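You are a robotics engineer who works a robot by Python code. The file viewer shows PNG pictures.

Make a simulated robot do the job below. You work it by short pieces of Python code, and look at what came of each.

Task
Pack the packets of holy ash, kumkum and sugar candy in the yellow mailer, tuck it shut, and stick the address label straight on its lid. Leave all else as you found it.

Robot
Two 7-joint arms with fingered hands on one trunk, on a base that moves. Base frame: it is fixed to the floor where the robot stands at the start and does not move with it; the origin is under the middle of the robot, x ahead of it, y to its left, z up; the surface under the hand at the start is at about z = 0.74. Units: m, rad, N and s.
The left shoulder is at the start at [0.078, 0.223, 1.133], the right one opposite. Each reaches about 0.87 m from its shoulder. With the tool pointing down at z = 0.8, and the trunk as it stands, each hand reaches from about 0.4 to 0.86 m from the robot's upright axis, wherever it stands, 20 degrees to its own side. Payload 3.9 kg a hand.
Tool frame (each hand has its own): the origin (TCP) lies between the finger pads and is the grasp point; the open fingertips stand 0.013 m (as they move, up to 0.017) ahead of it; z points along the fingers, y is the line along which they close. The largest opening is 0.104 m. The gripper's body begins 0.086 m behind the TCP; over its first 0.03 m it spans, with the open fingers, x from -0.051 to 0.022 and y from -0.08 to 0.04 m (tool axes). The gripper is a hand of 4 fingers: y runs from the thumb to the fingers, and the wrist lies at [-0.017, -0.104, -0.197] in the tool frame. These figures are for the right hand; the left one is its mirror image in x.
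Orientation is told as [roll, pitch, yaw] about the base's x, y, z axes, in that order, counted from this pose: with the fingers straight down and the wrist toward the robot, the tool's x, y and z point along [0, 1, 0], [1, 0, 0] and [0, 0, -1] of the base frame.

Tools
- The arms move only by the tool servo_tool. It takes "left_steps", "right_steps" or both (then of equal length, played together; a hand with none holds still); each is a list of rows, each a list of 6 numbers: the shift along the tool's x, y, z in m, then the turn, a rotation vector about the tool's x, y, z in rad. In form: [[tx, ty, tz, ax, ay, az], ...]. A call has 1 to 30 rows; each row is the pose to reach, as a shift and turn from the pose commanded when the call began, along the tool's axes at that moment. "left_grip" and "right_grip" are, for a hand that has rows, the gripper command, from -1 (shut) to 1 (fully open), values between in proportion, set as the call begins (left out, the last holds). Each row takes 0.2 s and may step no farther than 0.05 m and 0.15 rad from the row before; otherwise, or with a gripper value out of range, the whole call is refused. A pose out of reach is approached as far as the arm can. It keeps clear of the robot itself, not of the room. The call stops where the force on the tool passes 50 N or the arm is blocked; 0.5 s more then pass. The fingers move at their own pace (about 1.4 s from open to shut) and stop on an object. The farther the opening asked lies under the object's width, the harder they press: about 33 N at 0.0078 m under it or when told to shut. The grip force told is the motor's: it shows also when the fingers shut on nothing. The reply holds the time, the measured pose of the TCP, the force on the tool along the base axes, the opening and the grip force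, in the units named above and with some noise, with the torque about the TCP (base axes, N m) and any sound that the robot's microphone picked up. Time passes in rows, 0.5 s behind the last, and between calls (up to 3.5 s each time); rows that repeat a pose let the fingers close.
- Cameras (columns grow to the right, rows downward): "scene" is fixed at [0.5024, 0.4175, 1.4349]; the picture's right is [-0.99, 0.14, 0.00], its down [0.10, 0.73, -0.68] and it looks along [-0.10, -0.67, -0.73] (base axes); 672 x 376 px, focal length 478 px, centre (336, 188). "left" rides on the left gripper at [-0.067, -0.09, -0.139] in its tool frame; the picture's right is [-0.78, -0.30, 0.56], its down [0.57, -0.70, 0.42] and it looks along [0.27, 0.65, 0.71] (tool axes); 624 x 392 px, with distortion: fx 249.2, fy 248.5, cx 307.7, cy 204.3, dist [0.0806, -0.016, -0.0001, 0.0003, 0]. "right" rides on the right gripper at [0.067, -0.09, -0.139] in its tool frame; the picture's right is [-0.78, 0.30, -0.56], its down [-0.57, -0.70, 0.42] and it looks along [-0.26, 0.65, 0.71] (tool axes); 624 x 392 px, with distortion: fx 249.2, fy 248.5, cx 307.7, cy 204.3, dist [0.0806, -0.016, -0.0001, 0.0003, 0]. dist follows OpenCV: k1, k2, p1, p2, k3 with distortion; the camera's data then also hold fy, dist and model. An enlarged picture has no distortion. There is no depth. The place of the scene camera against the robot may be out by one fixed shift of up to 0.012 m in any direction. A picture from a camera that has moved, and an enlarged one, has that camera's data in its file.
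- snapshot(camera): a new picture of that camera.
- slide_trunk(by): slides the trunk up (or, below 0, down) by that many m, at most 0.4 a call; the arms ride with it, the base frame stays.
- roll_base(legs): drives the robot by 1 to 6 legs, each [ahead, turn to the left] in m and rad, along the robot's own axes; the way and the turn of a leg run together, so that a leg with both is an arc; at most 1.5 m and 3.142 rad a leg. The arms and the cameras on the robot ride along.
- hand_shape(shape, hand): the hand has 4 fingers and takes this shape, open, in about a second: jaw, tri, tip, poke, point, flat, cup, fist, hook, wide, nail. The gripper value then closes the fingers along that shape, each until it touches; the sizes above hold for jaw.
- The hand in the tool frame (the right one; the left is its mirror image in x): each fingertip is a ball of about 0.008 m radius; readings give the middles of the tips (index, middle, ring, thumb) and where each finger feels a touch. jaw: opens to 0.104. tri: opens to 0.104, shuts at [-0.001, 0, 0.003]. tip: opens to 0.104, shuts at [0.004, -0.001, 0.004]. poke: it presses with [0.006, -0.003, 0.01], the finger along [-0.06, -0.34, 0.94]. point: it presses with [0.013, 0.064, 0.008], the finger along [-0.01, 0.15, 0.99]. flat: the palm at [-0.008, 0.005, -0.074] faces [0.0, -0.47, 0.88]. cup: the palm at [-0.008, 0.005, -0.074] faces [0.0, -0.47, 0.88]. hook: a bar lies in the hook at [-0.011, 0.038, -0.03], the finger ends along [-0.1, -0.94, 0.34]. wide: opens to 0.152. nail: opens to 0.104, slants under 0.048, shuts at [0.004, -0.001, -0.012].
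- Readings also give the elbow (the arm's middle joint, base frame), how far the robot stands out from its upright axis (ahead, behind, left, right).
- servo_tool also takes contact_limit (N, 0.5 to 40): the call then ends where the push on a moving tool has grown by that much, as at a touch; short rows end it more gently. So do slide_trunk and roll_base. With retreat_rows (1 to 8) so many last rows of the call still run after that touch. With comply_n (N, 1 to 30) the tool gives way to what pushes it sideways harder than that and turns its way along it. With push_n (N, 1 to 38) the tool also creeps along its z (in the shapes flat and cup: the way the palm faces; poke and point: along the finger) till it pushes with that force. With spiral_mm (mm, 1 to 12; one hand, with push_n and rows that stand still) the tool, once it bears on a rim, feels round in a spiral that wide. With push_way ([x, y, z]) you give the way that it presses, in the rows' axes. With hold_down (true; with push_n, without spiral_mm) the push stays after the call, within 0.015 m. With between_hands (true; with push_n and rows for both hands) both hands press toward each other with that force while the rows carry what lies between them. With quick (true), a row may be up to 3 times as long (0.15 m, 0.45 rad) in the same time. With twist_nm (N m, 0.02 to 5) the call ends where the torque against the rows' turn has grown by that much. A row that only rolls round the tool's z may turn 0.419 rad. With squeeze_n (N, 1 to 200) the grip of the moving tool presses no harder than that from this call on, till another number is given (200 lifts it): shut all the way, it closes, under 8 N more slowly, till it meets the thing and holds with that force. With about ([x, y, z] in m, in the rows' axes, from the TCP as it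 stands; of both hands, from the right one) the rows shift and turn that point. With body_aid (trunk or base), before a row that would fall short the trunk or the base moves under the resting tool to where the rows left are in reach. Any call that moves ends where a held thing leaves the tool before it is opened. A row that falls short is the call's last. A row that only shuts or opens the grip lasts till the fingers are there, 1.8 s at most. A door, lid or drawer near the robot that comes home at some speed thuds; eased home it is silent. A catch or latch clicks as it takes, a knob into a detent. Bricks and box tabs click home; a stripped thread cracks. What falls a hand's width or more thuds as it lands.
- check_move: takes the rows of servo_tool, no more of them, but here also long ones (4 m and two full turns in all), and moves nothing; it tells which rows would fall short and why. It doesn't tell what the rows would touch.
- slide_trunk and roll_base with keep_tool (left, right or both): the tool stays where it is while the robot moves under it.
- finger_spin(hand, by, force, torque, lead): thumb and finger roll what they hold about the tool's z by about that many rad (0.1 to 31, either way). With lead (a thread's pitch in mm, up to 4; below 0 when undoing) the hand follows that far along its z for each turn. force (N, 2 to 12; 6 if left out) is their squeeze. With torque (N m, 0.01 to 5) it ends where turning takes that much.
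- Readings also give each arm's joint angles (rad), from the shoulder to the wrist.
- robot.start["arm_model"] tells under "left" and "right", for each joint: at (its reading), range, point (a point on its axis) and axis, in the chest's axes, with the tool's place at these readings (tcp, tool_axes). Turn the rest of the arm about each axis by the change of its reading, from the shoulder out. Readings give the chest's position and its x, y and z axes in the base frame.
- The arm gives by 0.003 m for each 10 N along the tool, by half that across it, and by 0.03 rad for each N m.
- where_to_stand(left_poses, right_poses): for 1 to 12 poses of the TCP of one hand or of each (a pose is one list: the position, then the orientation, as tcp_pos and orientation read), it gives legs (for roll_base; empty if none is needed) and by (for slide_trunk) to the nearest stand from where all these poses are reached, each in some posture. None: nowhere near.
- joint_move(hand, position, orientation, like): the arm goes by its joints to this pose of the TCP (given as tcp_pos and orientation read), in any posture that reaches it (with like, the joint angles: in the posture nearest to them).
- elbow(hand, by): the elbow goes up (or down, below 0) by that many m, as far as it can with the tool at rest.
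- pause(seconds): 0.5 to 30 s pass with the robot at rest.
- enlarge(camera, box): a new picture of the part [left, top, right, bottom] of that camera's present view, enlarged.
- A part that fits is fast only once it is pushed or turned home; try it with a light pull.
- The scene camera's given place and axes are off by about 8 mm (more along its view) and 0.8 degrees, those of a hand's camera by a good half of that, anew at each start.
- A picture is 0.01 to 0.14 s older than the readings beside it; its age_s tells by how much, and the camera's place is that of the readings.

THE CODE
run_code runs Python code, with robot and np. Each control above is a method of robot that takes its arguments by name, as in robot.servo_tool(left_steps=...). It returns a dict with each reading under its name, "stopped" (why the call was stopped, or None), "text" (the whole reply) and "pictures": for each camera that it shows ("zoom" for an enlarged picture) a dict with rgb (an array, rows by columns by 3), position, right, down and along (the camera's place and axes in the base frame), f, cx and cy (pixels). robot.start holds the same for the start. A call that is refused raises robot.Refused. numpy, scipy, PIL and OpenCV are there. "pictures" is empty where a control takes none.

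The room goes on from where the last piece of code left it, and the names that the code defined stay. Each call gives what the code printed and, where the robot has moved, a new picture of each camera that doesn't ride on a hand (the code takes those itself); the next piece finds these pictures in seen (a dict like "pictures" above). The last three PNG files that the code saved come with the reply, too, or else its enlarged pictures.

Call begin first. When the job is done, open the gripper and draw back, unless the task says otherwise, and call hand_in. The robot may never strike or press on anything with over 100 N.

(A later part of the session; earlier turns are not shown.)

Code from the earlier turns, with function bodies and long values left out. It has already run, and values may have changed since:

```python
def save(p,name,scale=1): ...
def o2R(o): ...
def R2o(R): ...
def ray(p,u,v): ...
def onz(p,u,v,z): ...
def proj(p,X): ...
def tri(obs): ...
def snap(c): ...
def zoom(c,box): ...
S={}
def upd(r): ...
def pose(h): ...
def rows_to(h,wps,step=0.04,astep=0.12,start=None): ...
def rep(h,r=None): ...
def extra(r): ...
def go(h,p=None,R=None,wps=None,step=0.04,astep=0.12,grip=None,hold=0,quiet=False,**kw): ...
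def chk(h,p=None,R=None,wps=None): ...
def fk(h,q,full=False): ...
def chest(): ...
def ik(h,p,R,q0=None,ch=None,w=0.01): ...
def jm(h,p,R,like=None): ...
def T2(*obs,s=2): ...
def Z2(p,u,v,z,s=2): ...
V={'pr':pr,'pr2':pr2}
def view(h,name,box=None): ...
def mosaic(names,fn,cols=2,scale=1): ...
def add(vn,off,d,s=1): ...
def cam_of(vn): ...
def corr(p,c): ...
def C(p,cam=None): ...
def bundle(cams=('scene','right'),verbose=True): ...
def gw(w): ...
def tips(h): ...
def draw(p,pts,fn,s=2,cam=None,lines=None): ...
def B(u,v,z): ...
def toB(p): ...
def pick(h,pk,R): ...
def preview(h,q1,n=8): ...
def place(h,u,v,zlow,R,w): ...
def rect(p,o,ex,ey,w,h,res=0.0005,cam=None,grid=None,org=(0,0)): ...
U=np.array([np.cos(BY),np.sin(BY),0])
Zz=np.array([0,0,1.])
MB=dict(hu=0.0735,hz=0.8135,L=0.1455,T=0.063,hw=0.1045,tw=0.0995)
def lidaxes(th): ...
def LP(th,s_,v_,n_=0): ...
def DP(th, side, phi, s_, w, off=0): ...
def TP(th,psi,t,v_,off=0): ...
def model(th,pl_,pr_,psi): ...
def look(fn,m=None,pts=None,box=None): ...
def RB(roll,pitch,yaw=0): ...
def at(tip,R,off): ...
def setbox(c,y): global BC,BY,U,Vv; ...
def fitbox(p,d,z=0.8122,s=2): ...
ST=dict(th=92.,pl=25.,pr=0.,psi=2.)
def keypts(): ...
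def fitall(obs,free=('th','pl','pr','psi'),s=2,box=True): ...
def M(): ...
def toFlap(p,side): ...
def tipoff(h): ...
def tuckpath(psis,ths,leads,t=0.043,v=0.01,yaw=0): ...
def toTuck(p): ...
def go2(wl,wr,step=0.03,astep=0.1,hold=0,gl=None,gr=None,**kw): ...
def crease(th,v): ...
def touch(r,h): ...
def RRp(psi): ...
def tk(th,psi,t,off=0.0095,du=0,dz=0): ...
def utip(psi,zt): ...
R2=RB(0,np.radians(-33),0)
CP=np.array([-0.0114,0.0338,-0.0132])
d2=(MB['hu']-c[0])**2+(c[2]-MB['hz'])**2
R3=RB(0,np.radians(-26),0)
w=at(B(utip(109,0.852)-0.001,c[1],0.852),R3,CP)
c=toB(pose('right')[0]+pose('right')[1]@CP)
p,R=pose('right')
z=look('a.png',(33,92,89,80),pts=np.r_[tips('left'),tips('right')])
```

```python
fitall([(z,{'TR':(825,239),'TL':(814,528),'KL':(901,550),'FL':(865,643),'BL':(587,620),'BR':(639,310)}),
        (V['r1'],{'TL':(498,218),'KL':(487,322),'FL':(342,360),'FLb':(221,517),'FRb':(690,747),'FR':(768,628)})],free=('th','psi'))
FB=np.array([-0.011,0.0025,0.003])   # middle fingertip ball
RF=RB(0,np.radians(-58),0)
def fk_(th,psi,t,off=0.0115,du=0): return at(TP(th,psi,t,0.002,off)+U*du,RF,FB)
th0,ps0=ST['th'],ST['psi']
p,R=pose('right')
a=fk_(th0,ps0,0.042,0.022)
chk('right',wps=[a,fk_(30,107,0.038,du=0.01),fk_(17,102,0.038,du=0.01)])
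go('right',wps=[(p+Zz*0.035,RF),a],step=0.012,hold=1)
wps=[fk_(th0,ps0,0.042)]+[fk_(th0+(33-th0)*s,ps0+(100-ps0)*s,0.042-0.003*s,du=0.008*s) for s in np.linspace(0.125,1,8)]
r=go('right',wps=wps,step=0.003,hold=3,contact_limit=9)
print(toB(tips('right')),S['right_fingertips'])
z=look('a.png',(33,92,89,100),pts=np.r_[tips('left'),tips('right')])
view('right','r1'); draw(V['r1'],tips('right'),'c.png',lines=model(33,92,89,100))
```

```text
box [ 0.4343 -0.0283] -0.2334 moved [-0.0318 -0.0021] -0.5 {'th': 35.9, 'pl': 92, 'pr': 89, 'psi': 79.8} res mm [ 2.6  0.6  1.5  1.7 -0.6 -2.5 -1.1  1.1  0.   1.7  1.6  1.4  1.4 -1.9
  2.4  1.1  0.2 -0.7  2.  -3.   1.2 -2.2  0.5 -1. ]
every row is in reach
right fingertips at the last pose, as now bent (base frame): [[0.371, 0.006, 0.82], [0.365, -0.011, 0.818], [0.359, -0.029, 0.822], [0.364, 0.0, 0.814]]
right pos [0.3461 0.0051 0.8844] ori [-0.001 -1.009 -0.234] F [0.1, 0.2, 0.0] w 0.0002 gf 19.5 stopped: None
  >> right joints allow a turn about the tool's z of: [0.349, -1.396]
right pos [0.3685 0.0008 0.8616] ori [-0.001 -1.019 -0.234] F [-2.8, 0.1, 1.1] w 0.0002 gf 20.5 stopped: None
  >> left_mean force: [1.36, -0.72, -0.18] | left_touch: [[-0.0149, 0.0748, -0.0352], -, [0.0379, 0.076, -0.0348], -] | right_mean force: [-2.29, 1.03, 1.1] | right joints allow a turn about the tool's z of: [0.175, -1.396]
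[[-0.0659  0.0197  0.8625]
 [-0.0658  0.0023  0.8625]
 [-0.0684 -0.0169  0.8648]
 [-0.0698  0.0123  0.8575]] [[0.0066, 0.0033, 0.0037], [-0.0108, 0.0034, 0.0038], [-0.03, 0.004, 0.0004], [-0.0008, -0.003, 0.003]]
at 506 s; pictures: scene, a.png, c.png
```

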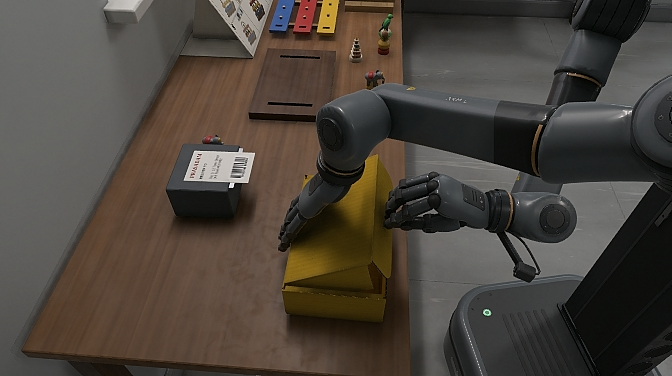

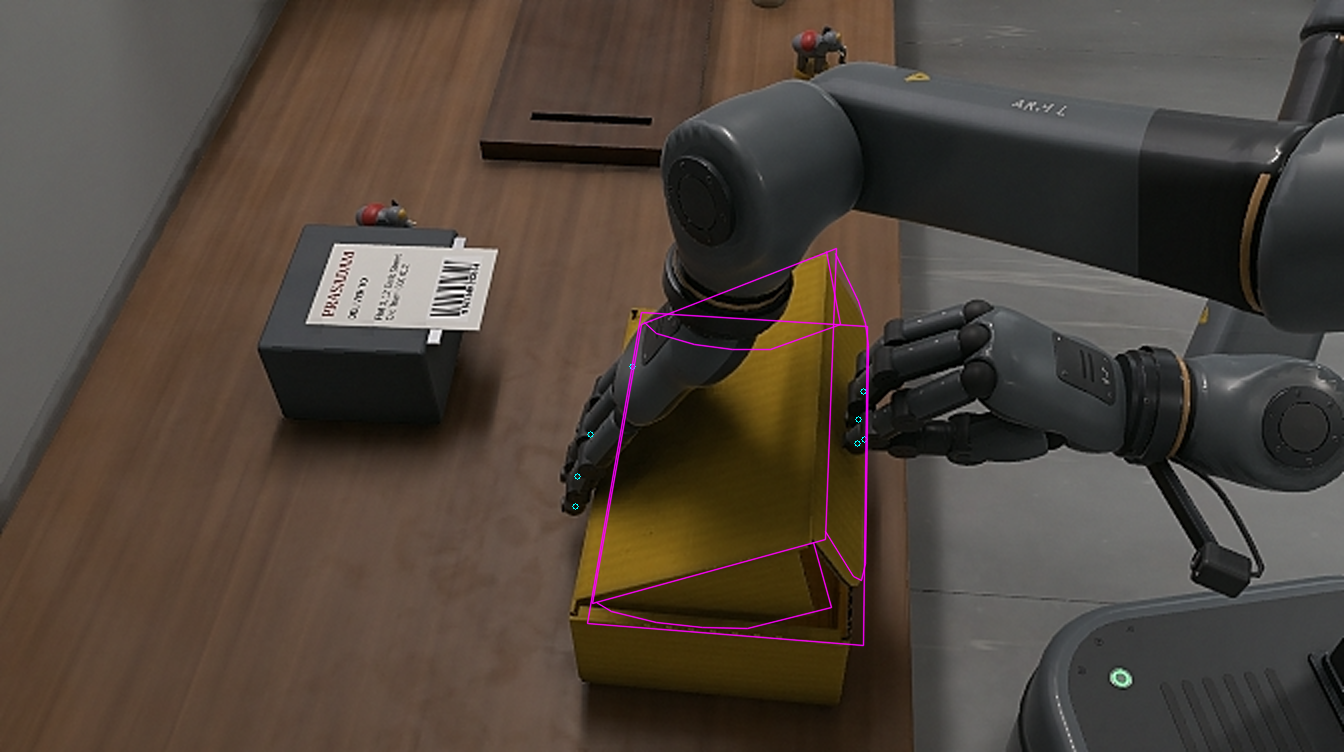

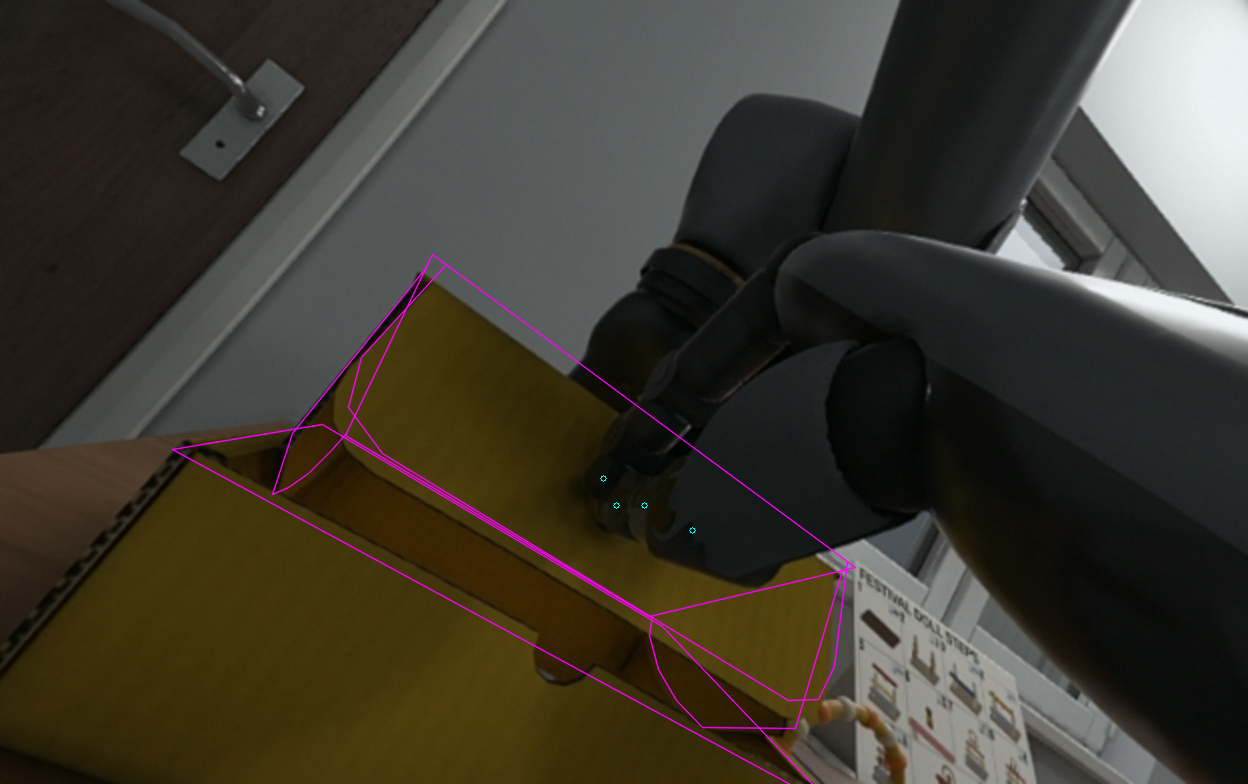

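```python
fitall([(z,{'TR':(828,251),'TL':(810,542),'KL':(861,575),'FL':(848,644),'BL':(570,619),'BR':(631,309)}),
        (V['r1'],{'TL':(420,274),'KL':(372,467),'FL':(183,444)})],free=('th','psi'))
ball=tips('right')[1]; tt=toTuck(ball); print('ball on tuck',tt,'tip',toB(TP(ST['th'],ST['psi'],0.063,0)))
th0,ps0=ST['th'],ST['psi']
p,R=pose('right')
def rel(th,psi,du): return p+TP(th,psi,tt[0],0,tt[2])-TP(th0,ps0,tt[0],0,tt[2])+U*du
print(rel(30,109,0.002)-p)
r=go('right',rel(30,109,0.002),RF,step=0.0015,hold=3,contact_limit=8)
print(toB(tips('right')),S['right_fingertips'])
z=look('a.png',(30,92,89,109),pts=np.r_[tips('left'),tips('right')])
view('right','r1'); draw(V['r1'],tips('right'),'c.png',lines=model(30,92,89,109))
```

```text
box [ 0.4422 -0.0306] -0.2428 moved [-0.024  -0.0044] -1.1 {'th': 30.3, 'pl': 92, 'pr': 89, 'psi': 94.1} res mm [ 0.6  2.1  1.4  1.4 -0.4 -3.6 -1.3  0.1  0.3  0.5  0.1  0.8  0.8 -0.8
 -0.6 -1.   2.2  0.8]
ball on tuck [0.0316 0.002  0.0088] tip [-0.0799 -0.      0.8305]
[ 0.0085 -0.0021 -0.0056]
right pos [ 0.3765 -0.0001  0.8571] ori [ 0.001 -1.012 -0.235] F [-3.5, 1.7, 2.3] w 0.0002 gf 20.1 stopped: None
  >> left_mean force: [3.39, -1.45, 1.48] | left_touch: [-, -, [0.0377, 0.078, -0.0359], -] | right_mean force: [-3.66, 2.3, 1.74] | right joints allow a turn about the tool's z of: [0.175, -1.396]
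[[-0.0663  0.0204  0.8579]
 [-0.066   0.003   0.858 ]
 [-0.0684 -0.0162  0.8603]
 [-0.0721  0.0131  0.8525]] [[0.0066, 0.0033, 0.0037], [-0.0108, 0.0034, 0.0038], [-0.03, 0.004, 0.0004], [-0.0007, -0.0044, 0.0016]]
at 509 s; pictures: scene, a.png, c.png
```

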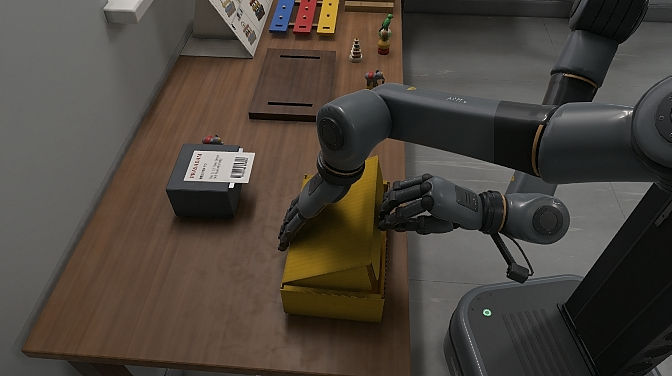

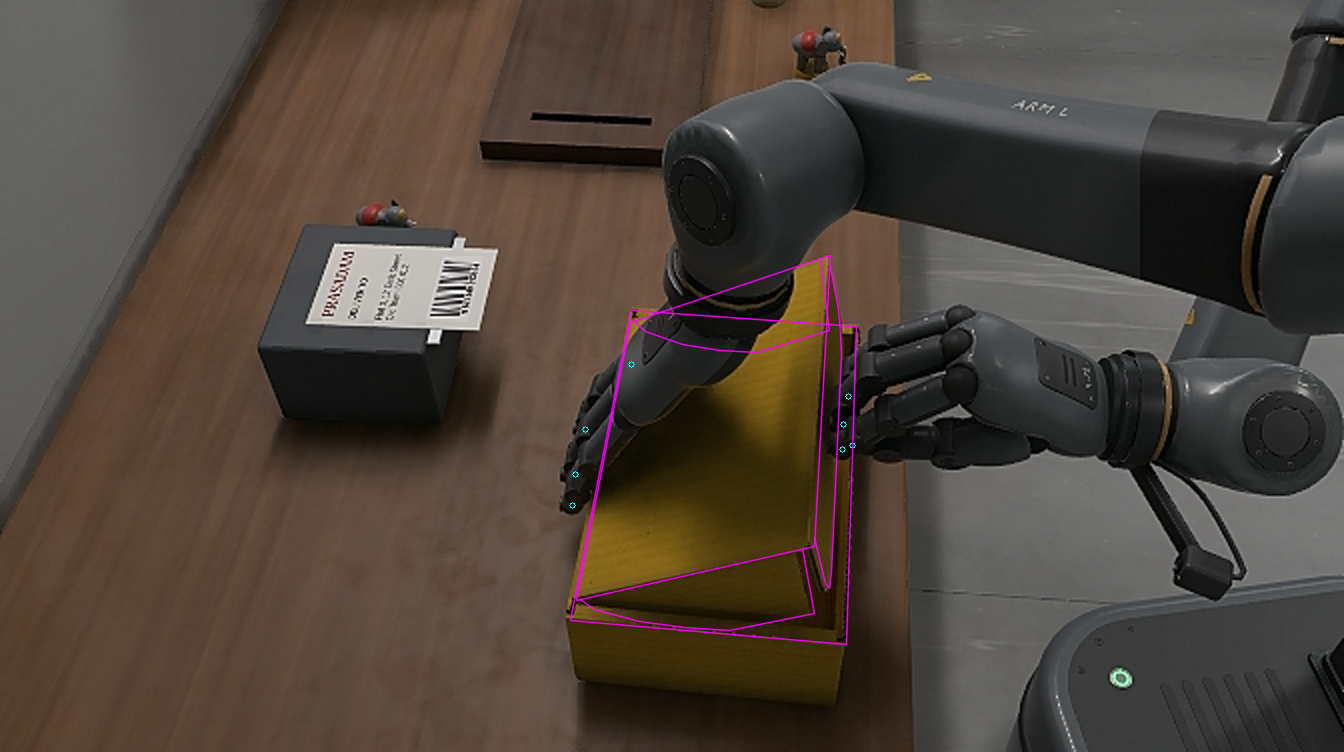

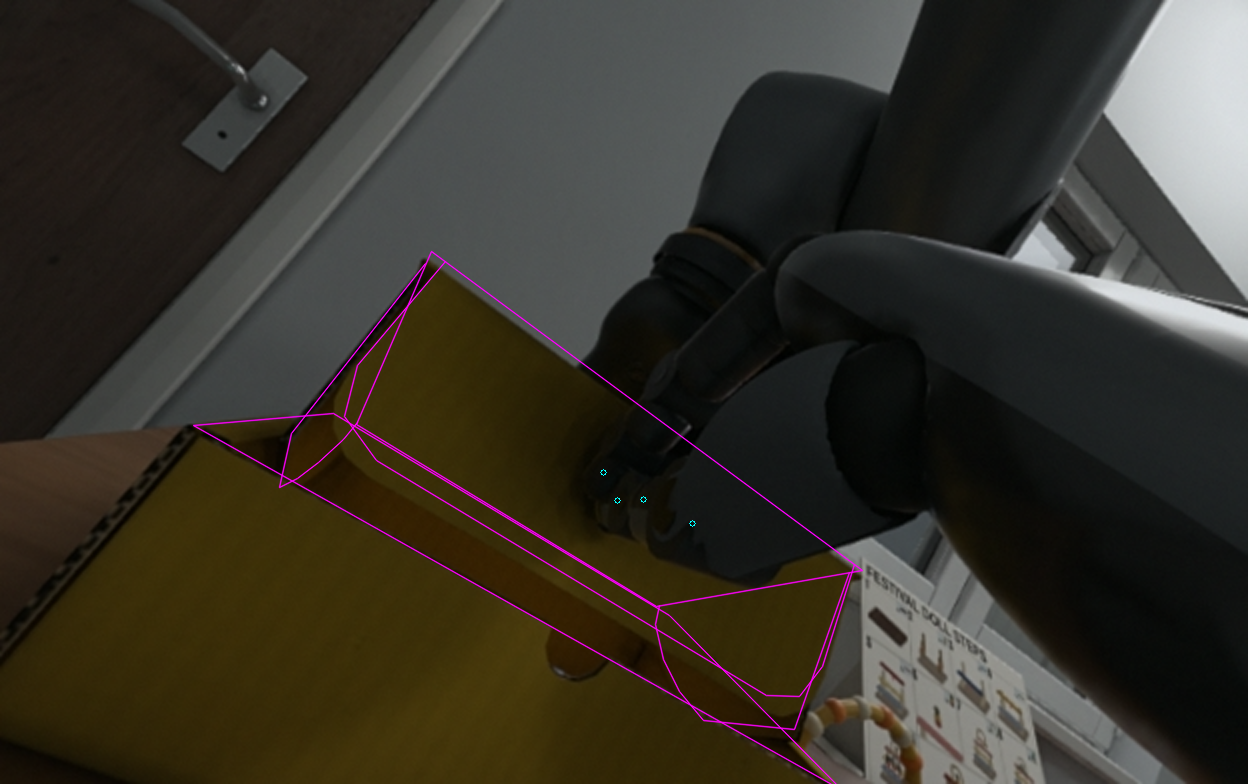

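```python
th0,ps0=29.3,108
p,R=pose('right')
def rel(th,psi,du=0): return p+TP(th,psi,0.032,0,0.009)-TP(th0,ps0,0.032,0,0.009)+U*du
wps=[(rel(th,ps),RF) for th,ps in[(27,108),(25,108),(23,107),(21,105.5),(19,104)]]
print(toB(wps[-1][0]))
r=go('right',wps=wps,step=0.002,hold=3,contact_limit=4)
print(toB(tips('right')),S['right_fingertips'])
z=look('a.png',(19,92,89,104),pts=np.r_[tips('left'),tips('right')])
view('right','r1'); draw(V['r1'],tips('right'),'c.png')
```

```text
[-0.0783  0.0137  0.8318]
right pos [0.3684 0.0017 0.8303] ori [-0.002 -1.012 -0.233] F [-3.7, 2.4, 0.5] w 0.0002 gf 20.1 stopped: None
  >> left_mean force: [4.57, -1.31, 2.33] | left_touch: [[-0.0152, 0.0738, -0.031], -, -, -] | right_mean force: [-3.28, 1.01, 1.02] | right joints allow a turn about the tool's z of: [0.0, -2.793]
[[-0.0746  0.0202  0.8311]
 [-0.0743  0.0028  0.8312]
 [-0.0767 -0.0164  0.8335]
 [-0.0791  0.013   0.8268]] [[0.0066, 0.0033, 0.0037], [-0.0108, 0.0034, 0.0038], [-0.03, 0.004, 0.0004], [-0.0006, -0.0028, 0.0021]]
at 514 s; pictures: scene, a.png, c.png
```

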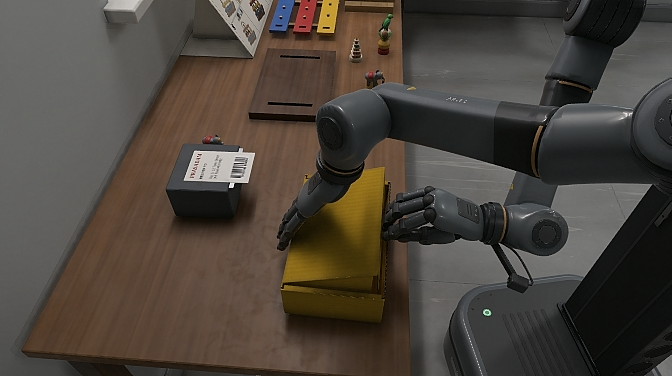

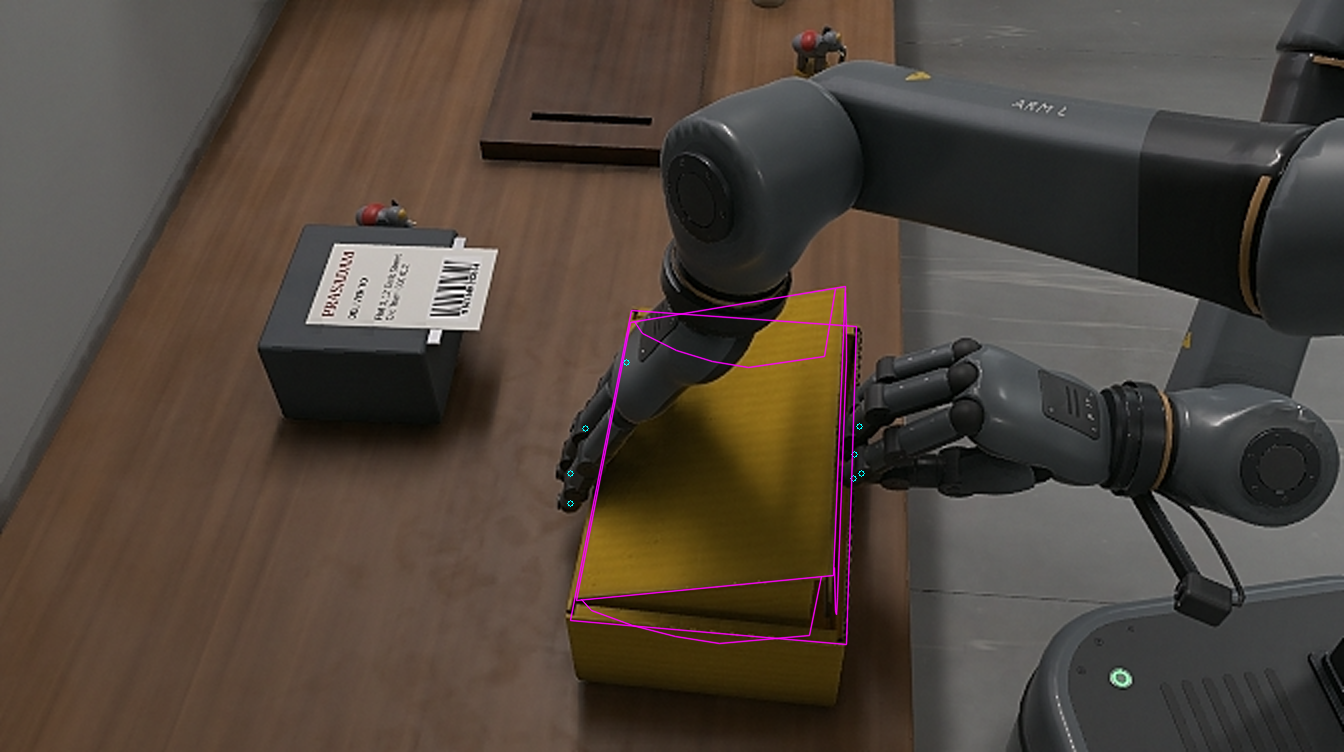

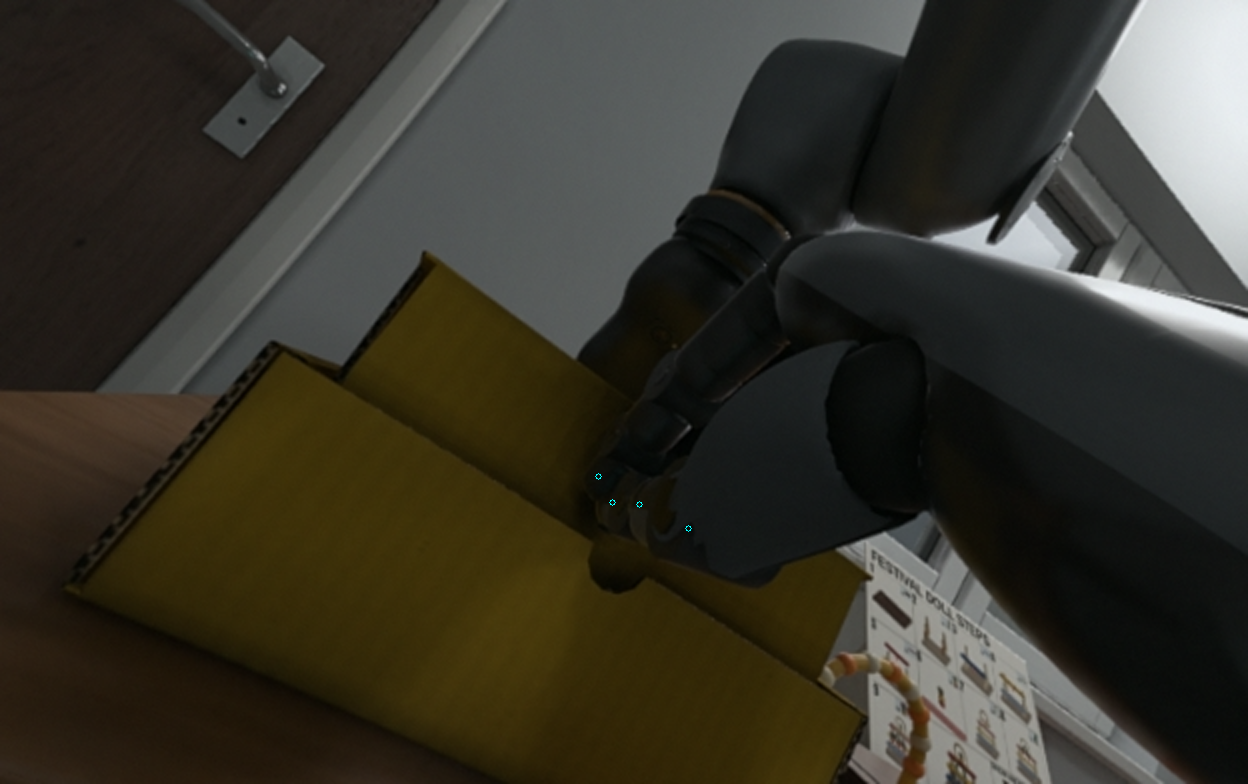

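```python
p,R=pose('right')
go('right',wps=[(p-U*0.016,RF),(p-U*0.04+Zz*0.01,RF)],step=0.003,hold=1)
z=look('a.png',(19,92,89,102),pts=np.r_[tips('left'),tips('right')])
view('right','r1'); draw(V['r1'],tips('right'),'c.png')
print(S['right_joint angles'],S['right_elbow'])
```

```text
right pos [0.3316 0.0091 0.8401] ori [-0.002 -1.01  -0.223] F [0.0, -0.1, 0.6] w 0.0002 gf 19.6 stopped: None
  >> left_touch: [[-0.0152, 0.0656, -0.0305], -, -, -] | right joints allow a turn about the tool's z of: [0.175, -4.538]
[0.119, 0.021, -1.162, 0.789, -1.655, -1.445, 2.347] [-0.0063, -0.2003, 1.0663]
at 518 s; pictures: scene, a.png, c.png
```

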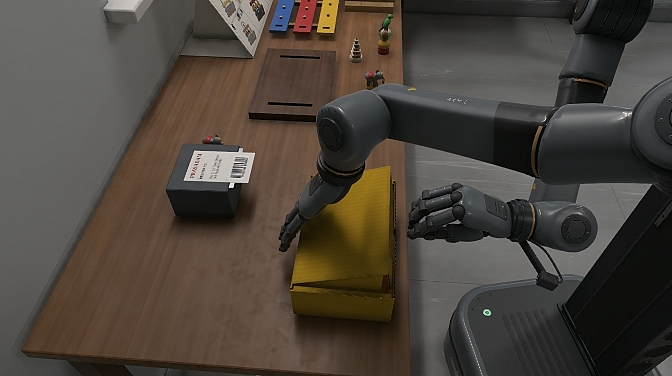

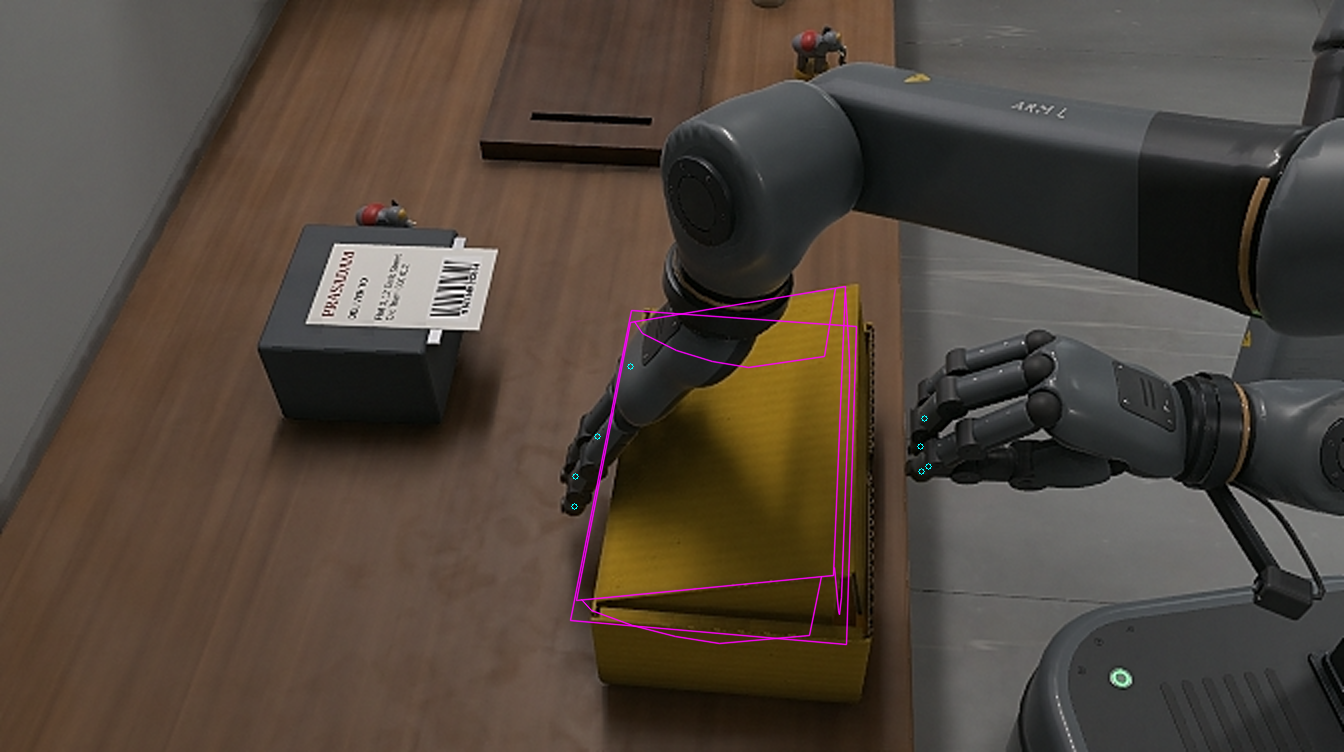

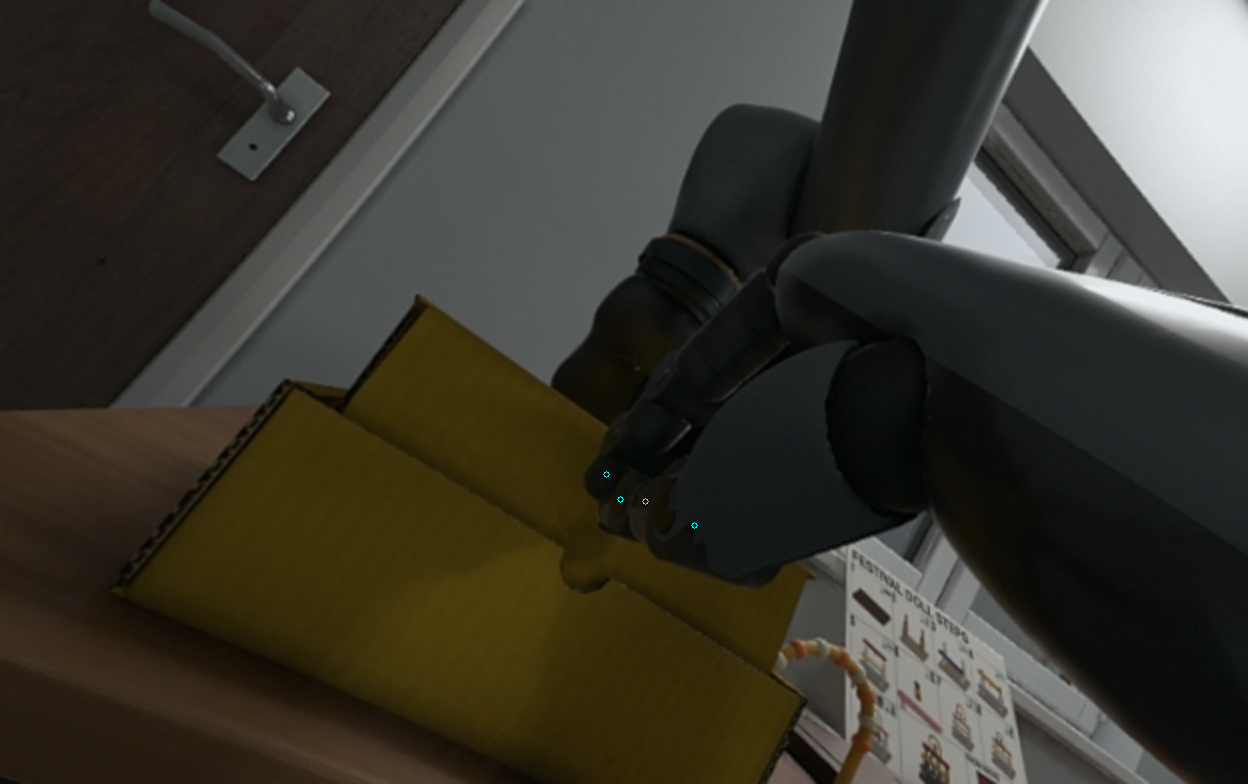

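```python
p,R=pose('left')
go('left',wps=[(p+U*0.015+Zz*0.005,R),(p+U*0.015+Zz*0.09,R),(np.array([0.40,0.17,0.98]),RB(0,0,0))],step=0.025)
z=look('a.png',None)
view('left','l1'); draw(V['l1'],None,'b.png')
```

```text
left pos [0.3996 0.1718 0.9819] ori [ 0.     0.002 -0.241] F [-0.1, -0.5, 0.1] w 0.0 gf 0.0 stopped: None
  >> left joints allow a turn about the tool's z of: [3.84, -1.396]
at 522 s; pictures: scene, a.png, b.png
```

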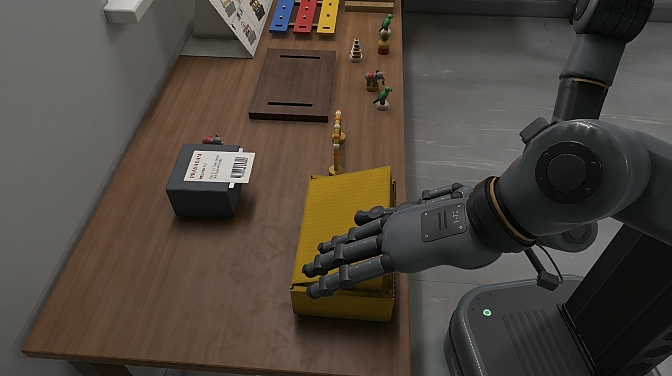

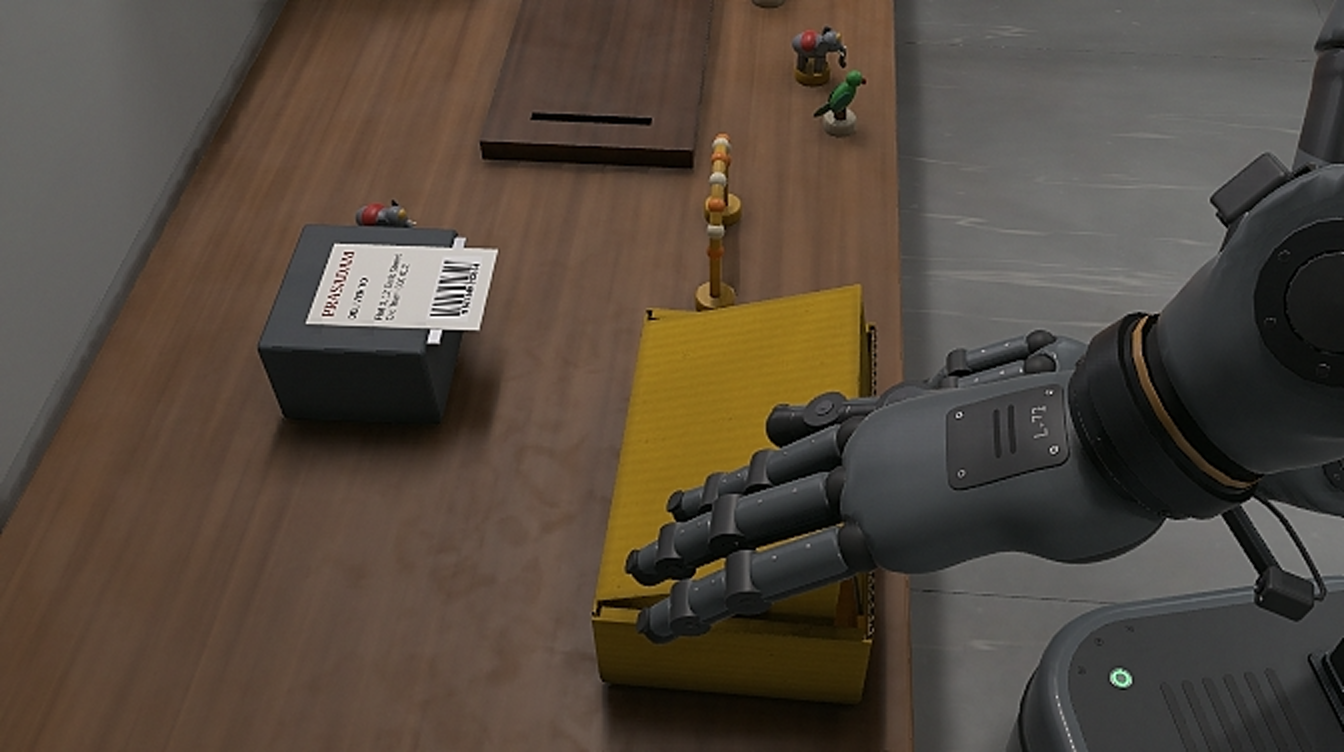

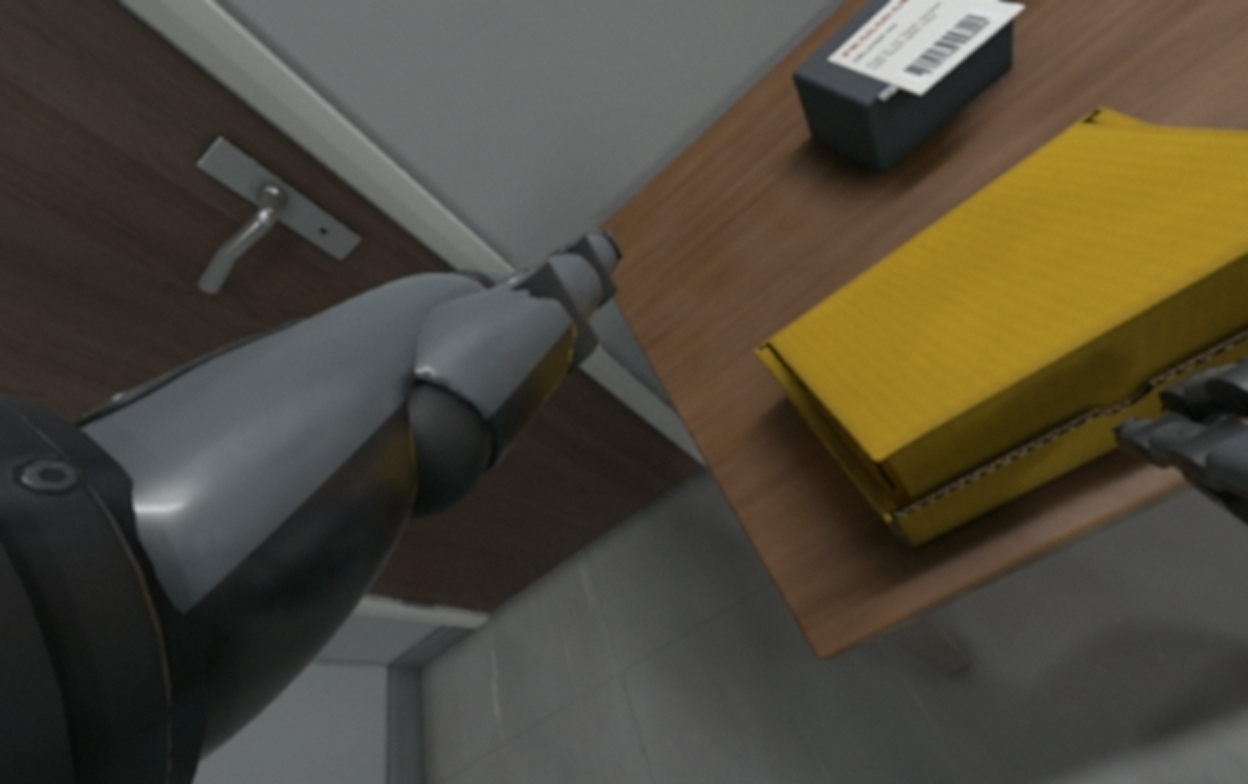

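```python
fitall([(z,{'TR':(861,285),'FL':(870,641),'BL':(593,617),'BR':(646,309),'FR':(875,325)}),
        (V['l1'],{'TL':(878,460),'FL':(890,521),'BL':(755,349),'BR':(1102,108)})],free=('th',))
go('left',np.array([0.30,0.30,1.0]),RB(0,0,0.2),step=0.04)
RPs=RB(0,np.radians(-25),0.25)
th0=ST['th']
def pr(th,n=-0.0115): return at(LP(th,0.128,0,n),RPs,np.array([-0.006,0,0.003]))
p,R=pose('right')
wps=[(p+Zz*0.06,R),pr(th0,-0.03)]
chk('right',wps=wps+[pr(0)])
go('right',wps=wps,step=0.02,hold=1)
print(S['right_joint angles'],S['right_elbow'])
r=go('right',wps=[pr(t) for t in np.linspace(th0,3,7)],step=0.004,hold=2,contact_limit=8)
print(toB(tips('right')),S['right_fingertips'])
z=look('a.png',(3,92,89,91),pts=np.r_[tips('right')])
view('right','r1'); draw(V['r1'],tips('right'),'c.png')
```

```text
box [ 0.4306 -0.03  ] -0.2356 moved [-0.0355 -0.0037] -0.7 {'th': 19.2, 'pl': 92, 'pr': 89, 'psi': 94.1} res mm [ 0.9 -0.8 -0.8  0.3  0.1  1.2  0.8  0.4 -1.7 -0.2  0.5  0.1 -0.5 -1.9
  1.8  0.7  0.   0.6]
left pos [0.2993 0.297  0.9976] ori [-0.003 -0.007 -0.039] F [0.1, -0.6, 0.0] w 0.0 gf 0.0 stopped: None
  >> left joints allow a turn about the tool's z of: [0.524, -1.745]
every row is in reach
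right fingertips at the last pose, as now bent (base frame): [[0.38, -0.004, 0.826], [0.379, -0.022, 0.827], [0.379, -0.041, 0.83], [0.373, -0.012, 0.825]]
right pos [ 0.3924 -0.0138  0.8863] ori [ 0.    -0.435  0.015] F [-0.3, 0.4, 0.9] w 0.0002 gf 20.0 stopped: None
  >> right joints allow a turn about the tool's z of: [0.873, -4.363]
[0.058, 0.291, -0.939, 1.548, -0.897, -0.883, 1.459] [-0.0165, -0.2832, 1.0697]
right pos [ 0.3777 -0.0124  0.8374] ori [-0.001 -0.437  0.014] F [0.1, 0.6, 0.8] w 0.0002 gf 19.7 stopped: None
  >> left_mean force: [-0.08, 0.07, -0.07] | right_mean force: [0.15, 0.15, 1.39] | right joints allow a turn about the tool's z of: [0.873, -4.538]
[[-0.0528  0.0122  0.8354]
 [-0.0484 -0.0046  0.8354]
 [-0.0445 -0.0234  0.8388]
 [-0.0582  0.0032  0.8347]] [[0.0066, 0.0033, 0.0037], [-0.0108, 0.0034, 0.0038], [-0.03, 0.004, 0.0004], [-0.0008, -0.0038, 0.0012]]
at 531 s; pictures: scene, a.png, c.png
```

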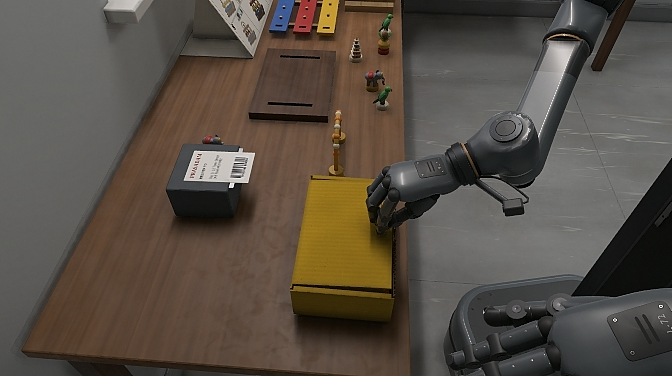

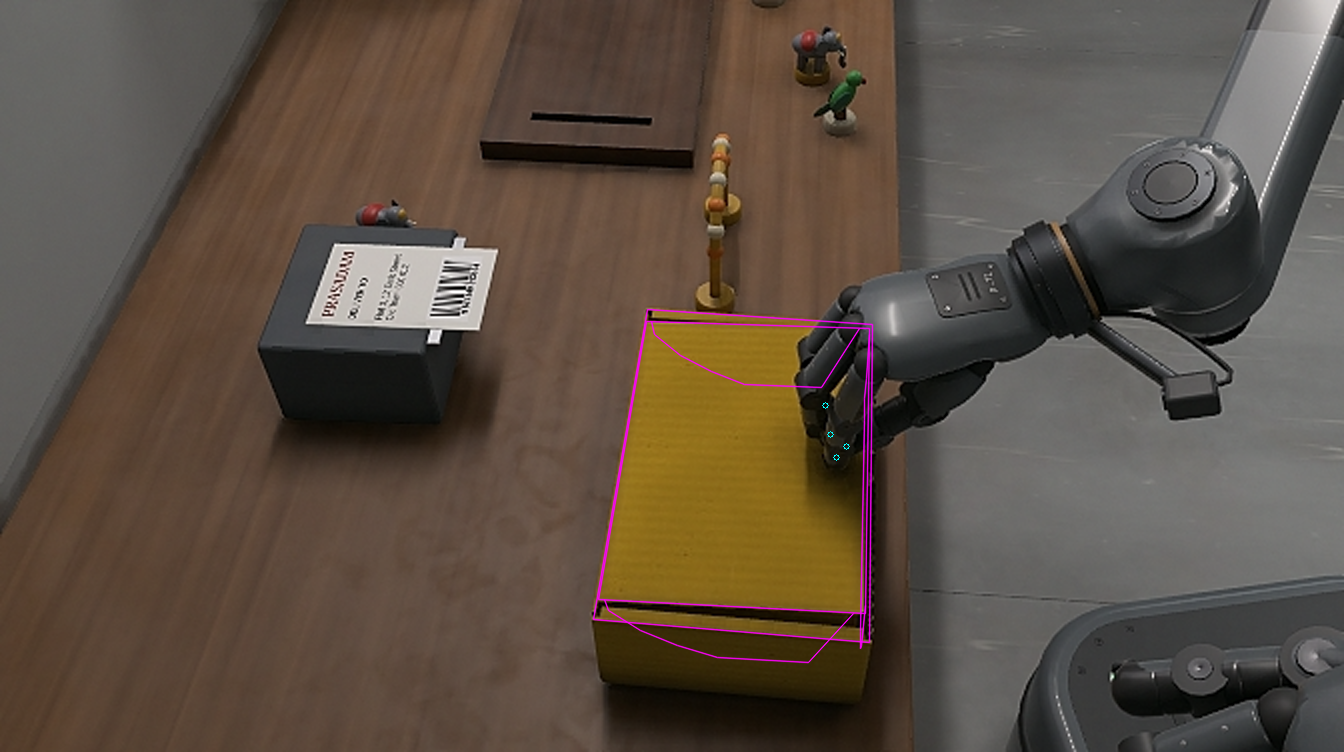

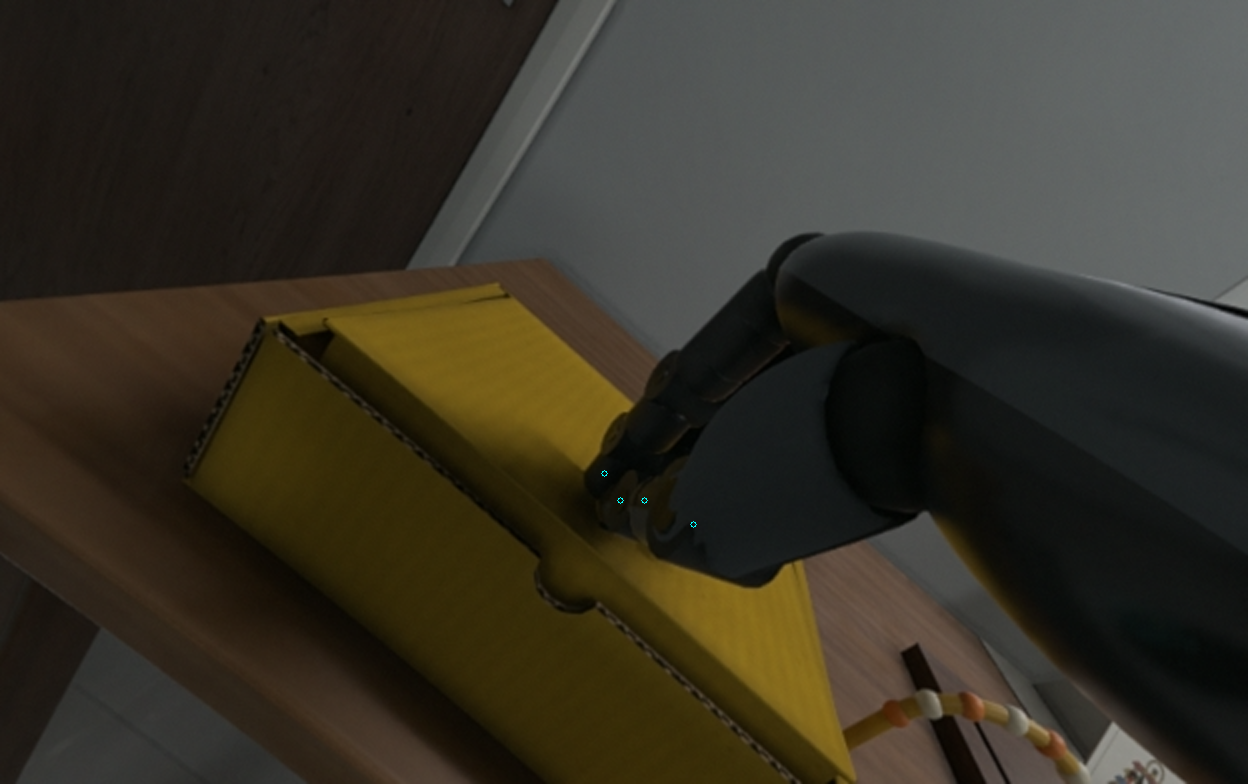

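```python
p,R=pose('right')
for dz in (0.005,0.010,0.014,0.018):
    r=go('right',p-Zz*dz,RPs,step=0.001,hold=3,contact_limit=8)
    print(dz,toB(tips('right'))[:,2],r.get('sound'))
    if r['stopped'] or S['right_contact_force'][2]>7: break
print(r['text'])
z=look('a.png',None)
view('right','r1'); draw(V['r1'],tips('right'),'c.png')
```

```text
right pos [ 0.3766 -0.0139  0.8301] ori [-0.001 -0.437  0.014] F [0.1, 0.4, 0.4] w 0.0002 gf 20.5 stopped: None
  >> left_mean force: [0.19, -0.03, -0.35] | right_mean force: [0.22, -0.65, 0.4] | right joints allow a turn about the tool's z of: [0.873, -4.538]
0.005 [0.8281 0.8281 0.8315 0.8276] None
right pos [ 0.3773 -0.0113  0.8278] ori [-0.001 -0.437  0.014] F [0.4, -0.8, 0.8] w 0.0002 gf 20.0 stopped: None
  >> left_mean force: [0.38, 0.03, 0.0] | right_mean force: [-0.66, -0.26, 1.18] | right joints allow a turn about the tool's z of: [0.873, -4.538]
0.01 [0.8258 0.8258 0.8292 0.8253] None
right pos [ 0.378  -0.0134  0.8243] ori [-0.001 -0.437  0.014] F [0.1, -0.5, 2.8] w 0.0002 gf 20.0 stopped: None
  >> left_mean force: [-0.35, -0.04, -0.17] | right_mean force: [-0.35, 0.34, 2.14] | right joints allow a turn about the tool's z of: [0.873, -4.538]
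0.014 [0.8223 0.8223 0.8257 0.8216] None
right pos [ 0.3778 -0.0123  0.8215] ori [ 0.    -0.438  0.011] F [-1.6, -0.4, 9.4] w 0.0002 gf 20.1 stopped: None
  >> left_mean force: [0.09, -0.09, 0.04] | right_mean force: [-1.66, -1.34, 8.76] | right joints allow a turn about the tool's z of: [0.873, -4.538]
0.018 [0.8198 0.8203 0.8228 0.82  ] None
t: 538.3
left_tcp_pos: [0.2977, 0.2969, 0.9989]
left_orientation: [0.0, -0.006, -0.039]
left_contact_force: [0.3, 0.2, 1.1]
left_mean force: [0.09, -0.09, 0.04]
left_torque: [-0.03, 0.02, 0.01]
left_grip_width: 0.0
left_finger_force: 0.1
left_shape: flat
left_fingertips: [[-0.0159, 0.0908, -0.0184], [0.0104, 0.1048, -0.0183], [0.0386, 0.0964, -0.0237], [-0.0412, 0.0562, -0.0472]]
left_joint angles: [-0.288, 1.56, -0.476, 2.381, 0.255, -0.747, 1.297]
left_elbow: [-0.0606, 0.5142, 1.3336]
right_tcp_pos: [0.3778, -0.0123, 0.8215]
right_orientation: [0.0, -0.438, 0.011]
right_contact_force: [-1.6, -0.4, 9.4]
right_mean force: [-1.66, -1.34, 8.76]
right_torque: [0.03, -0.01, -0.01]
right_grip_width: 0.0002
right_finger_force: 20.1
right_shape: jaw
right_fingertips: [[0.0076, 0.0046, 0.004], [-0.0104, 0.0041, 0.0033], [-0.03, 0.004, 0.0004], [-0.0018, -0.0023, 0.0006]]
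right_joint angles: [0.061, 0.257, -0.972, 1.318, -1.079, -0.805, 1.71]
right_elbow: [-0.0141, -0.2711, 1.0689]
right joints allow a turn about the tool's z of: [0.873, -4.538]
trunk travel left (down, up): [-0.807, 0.133]
robot x, y, heading: [-0.1186, -0.0029, 0.002]
stands out: [0.536, 0.235, 0.583, 0.352]
chest position: [-0.1227, 0.0008, 1.3524]
chest axes: [[1.0, 0.0009, 0.0012], [-0.0009, 1.0, 0.0001], [-0.0012, -0.0001, 1.0]]
at 539 s; pictures: scene, a.png, c.png
```

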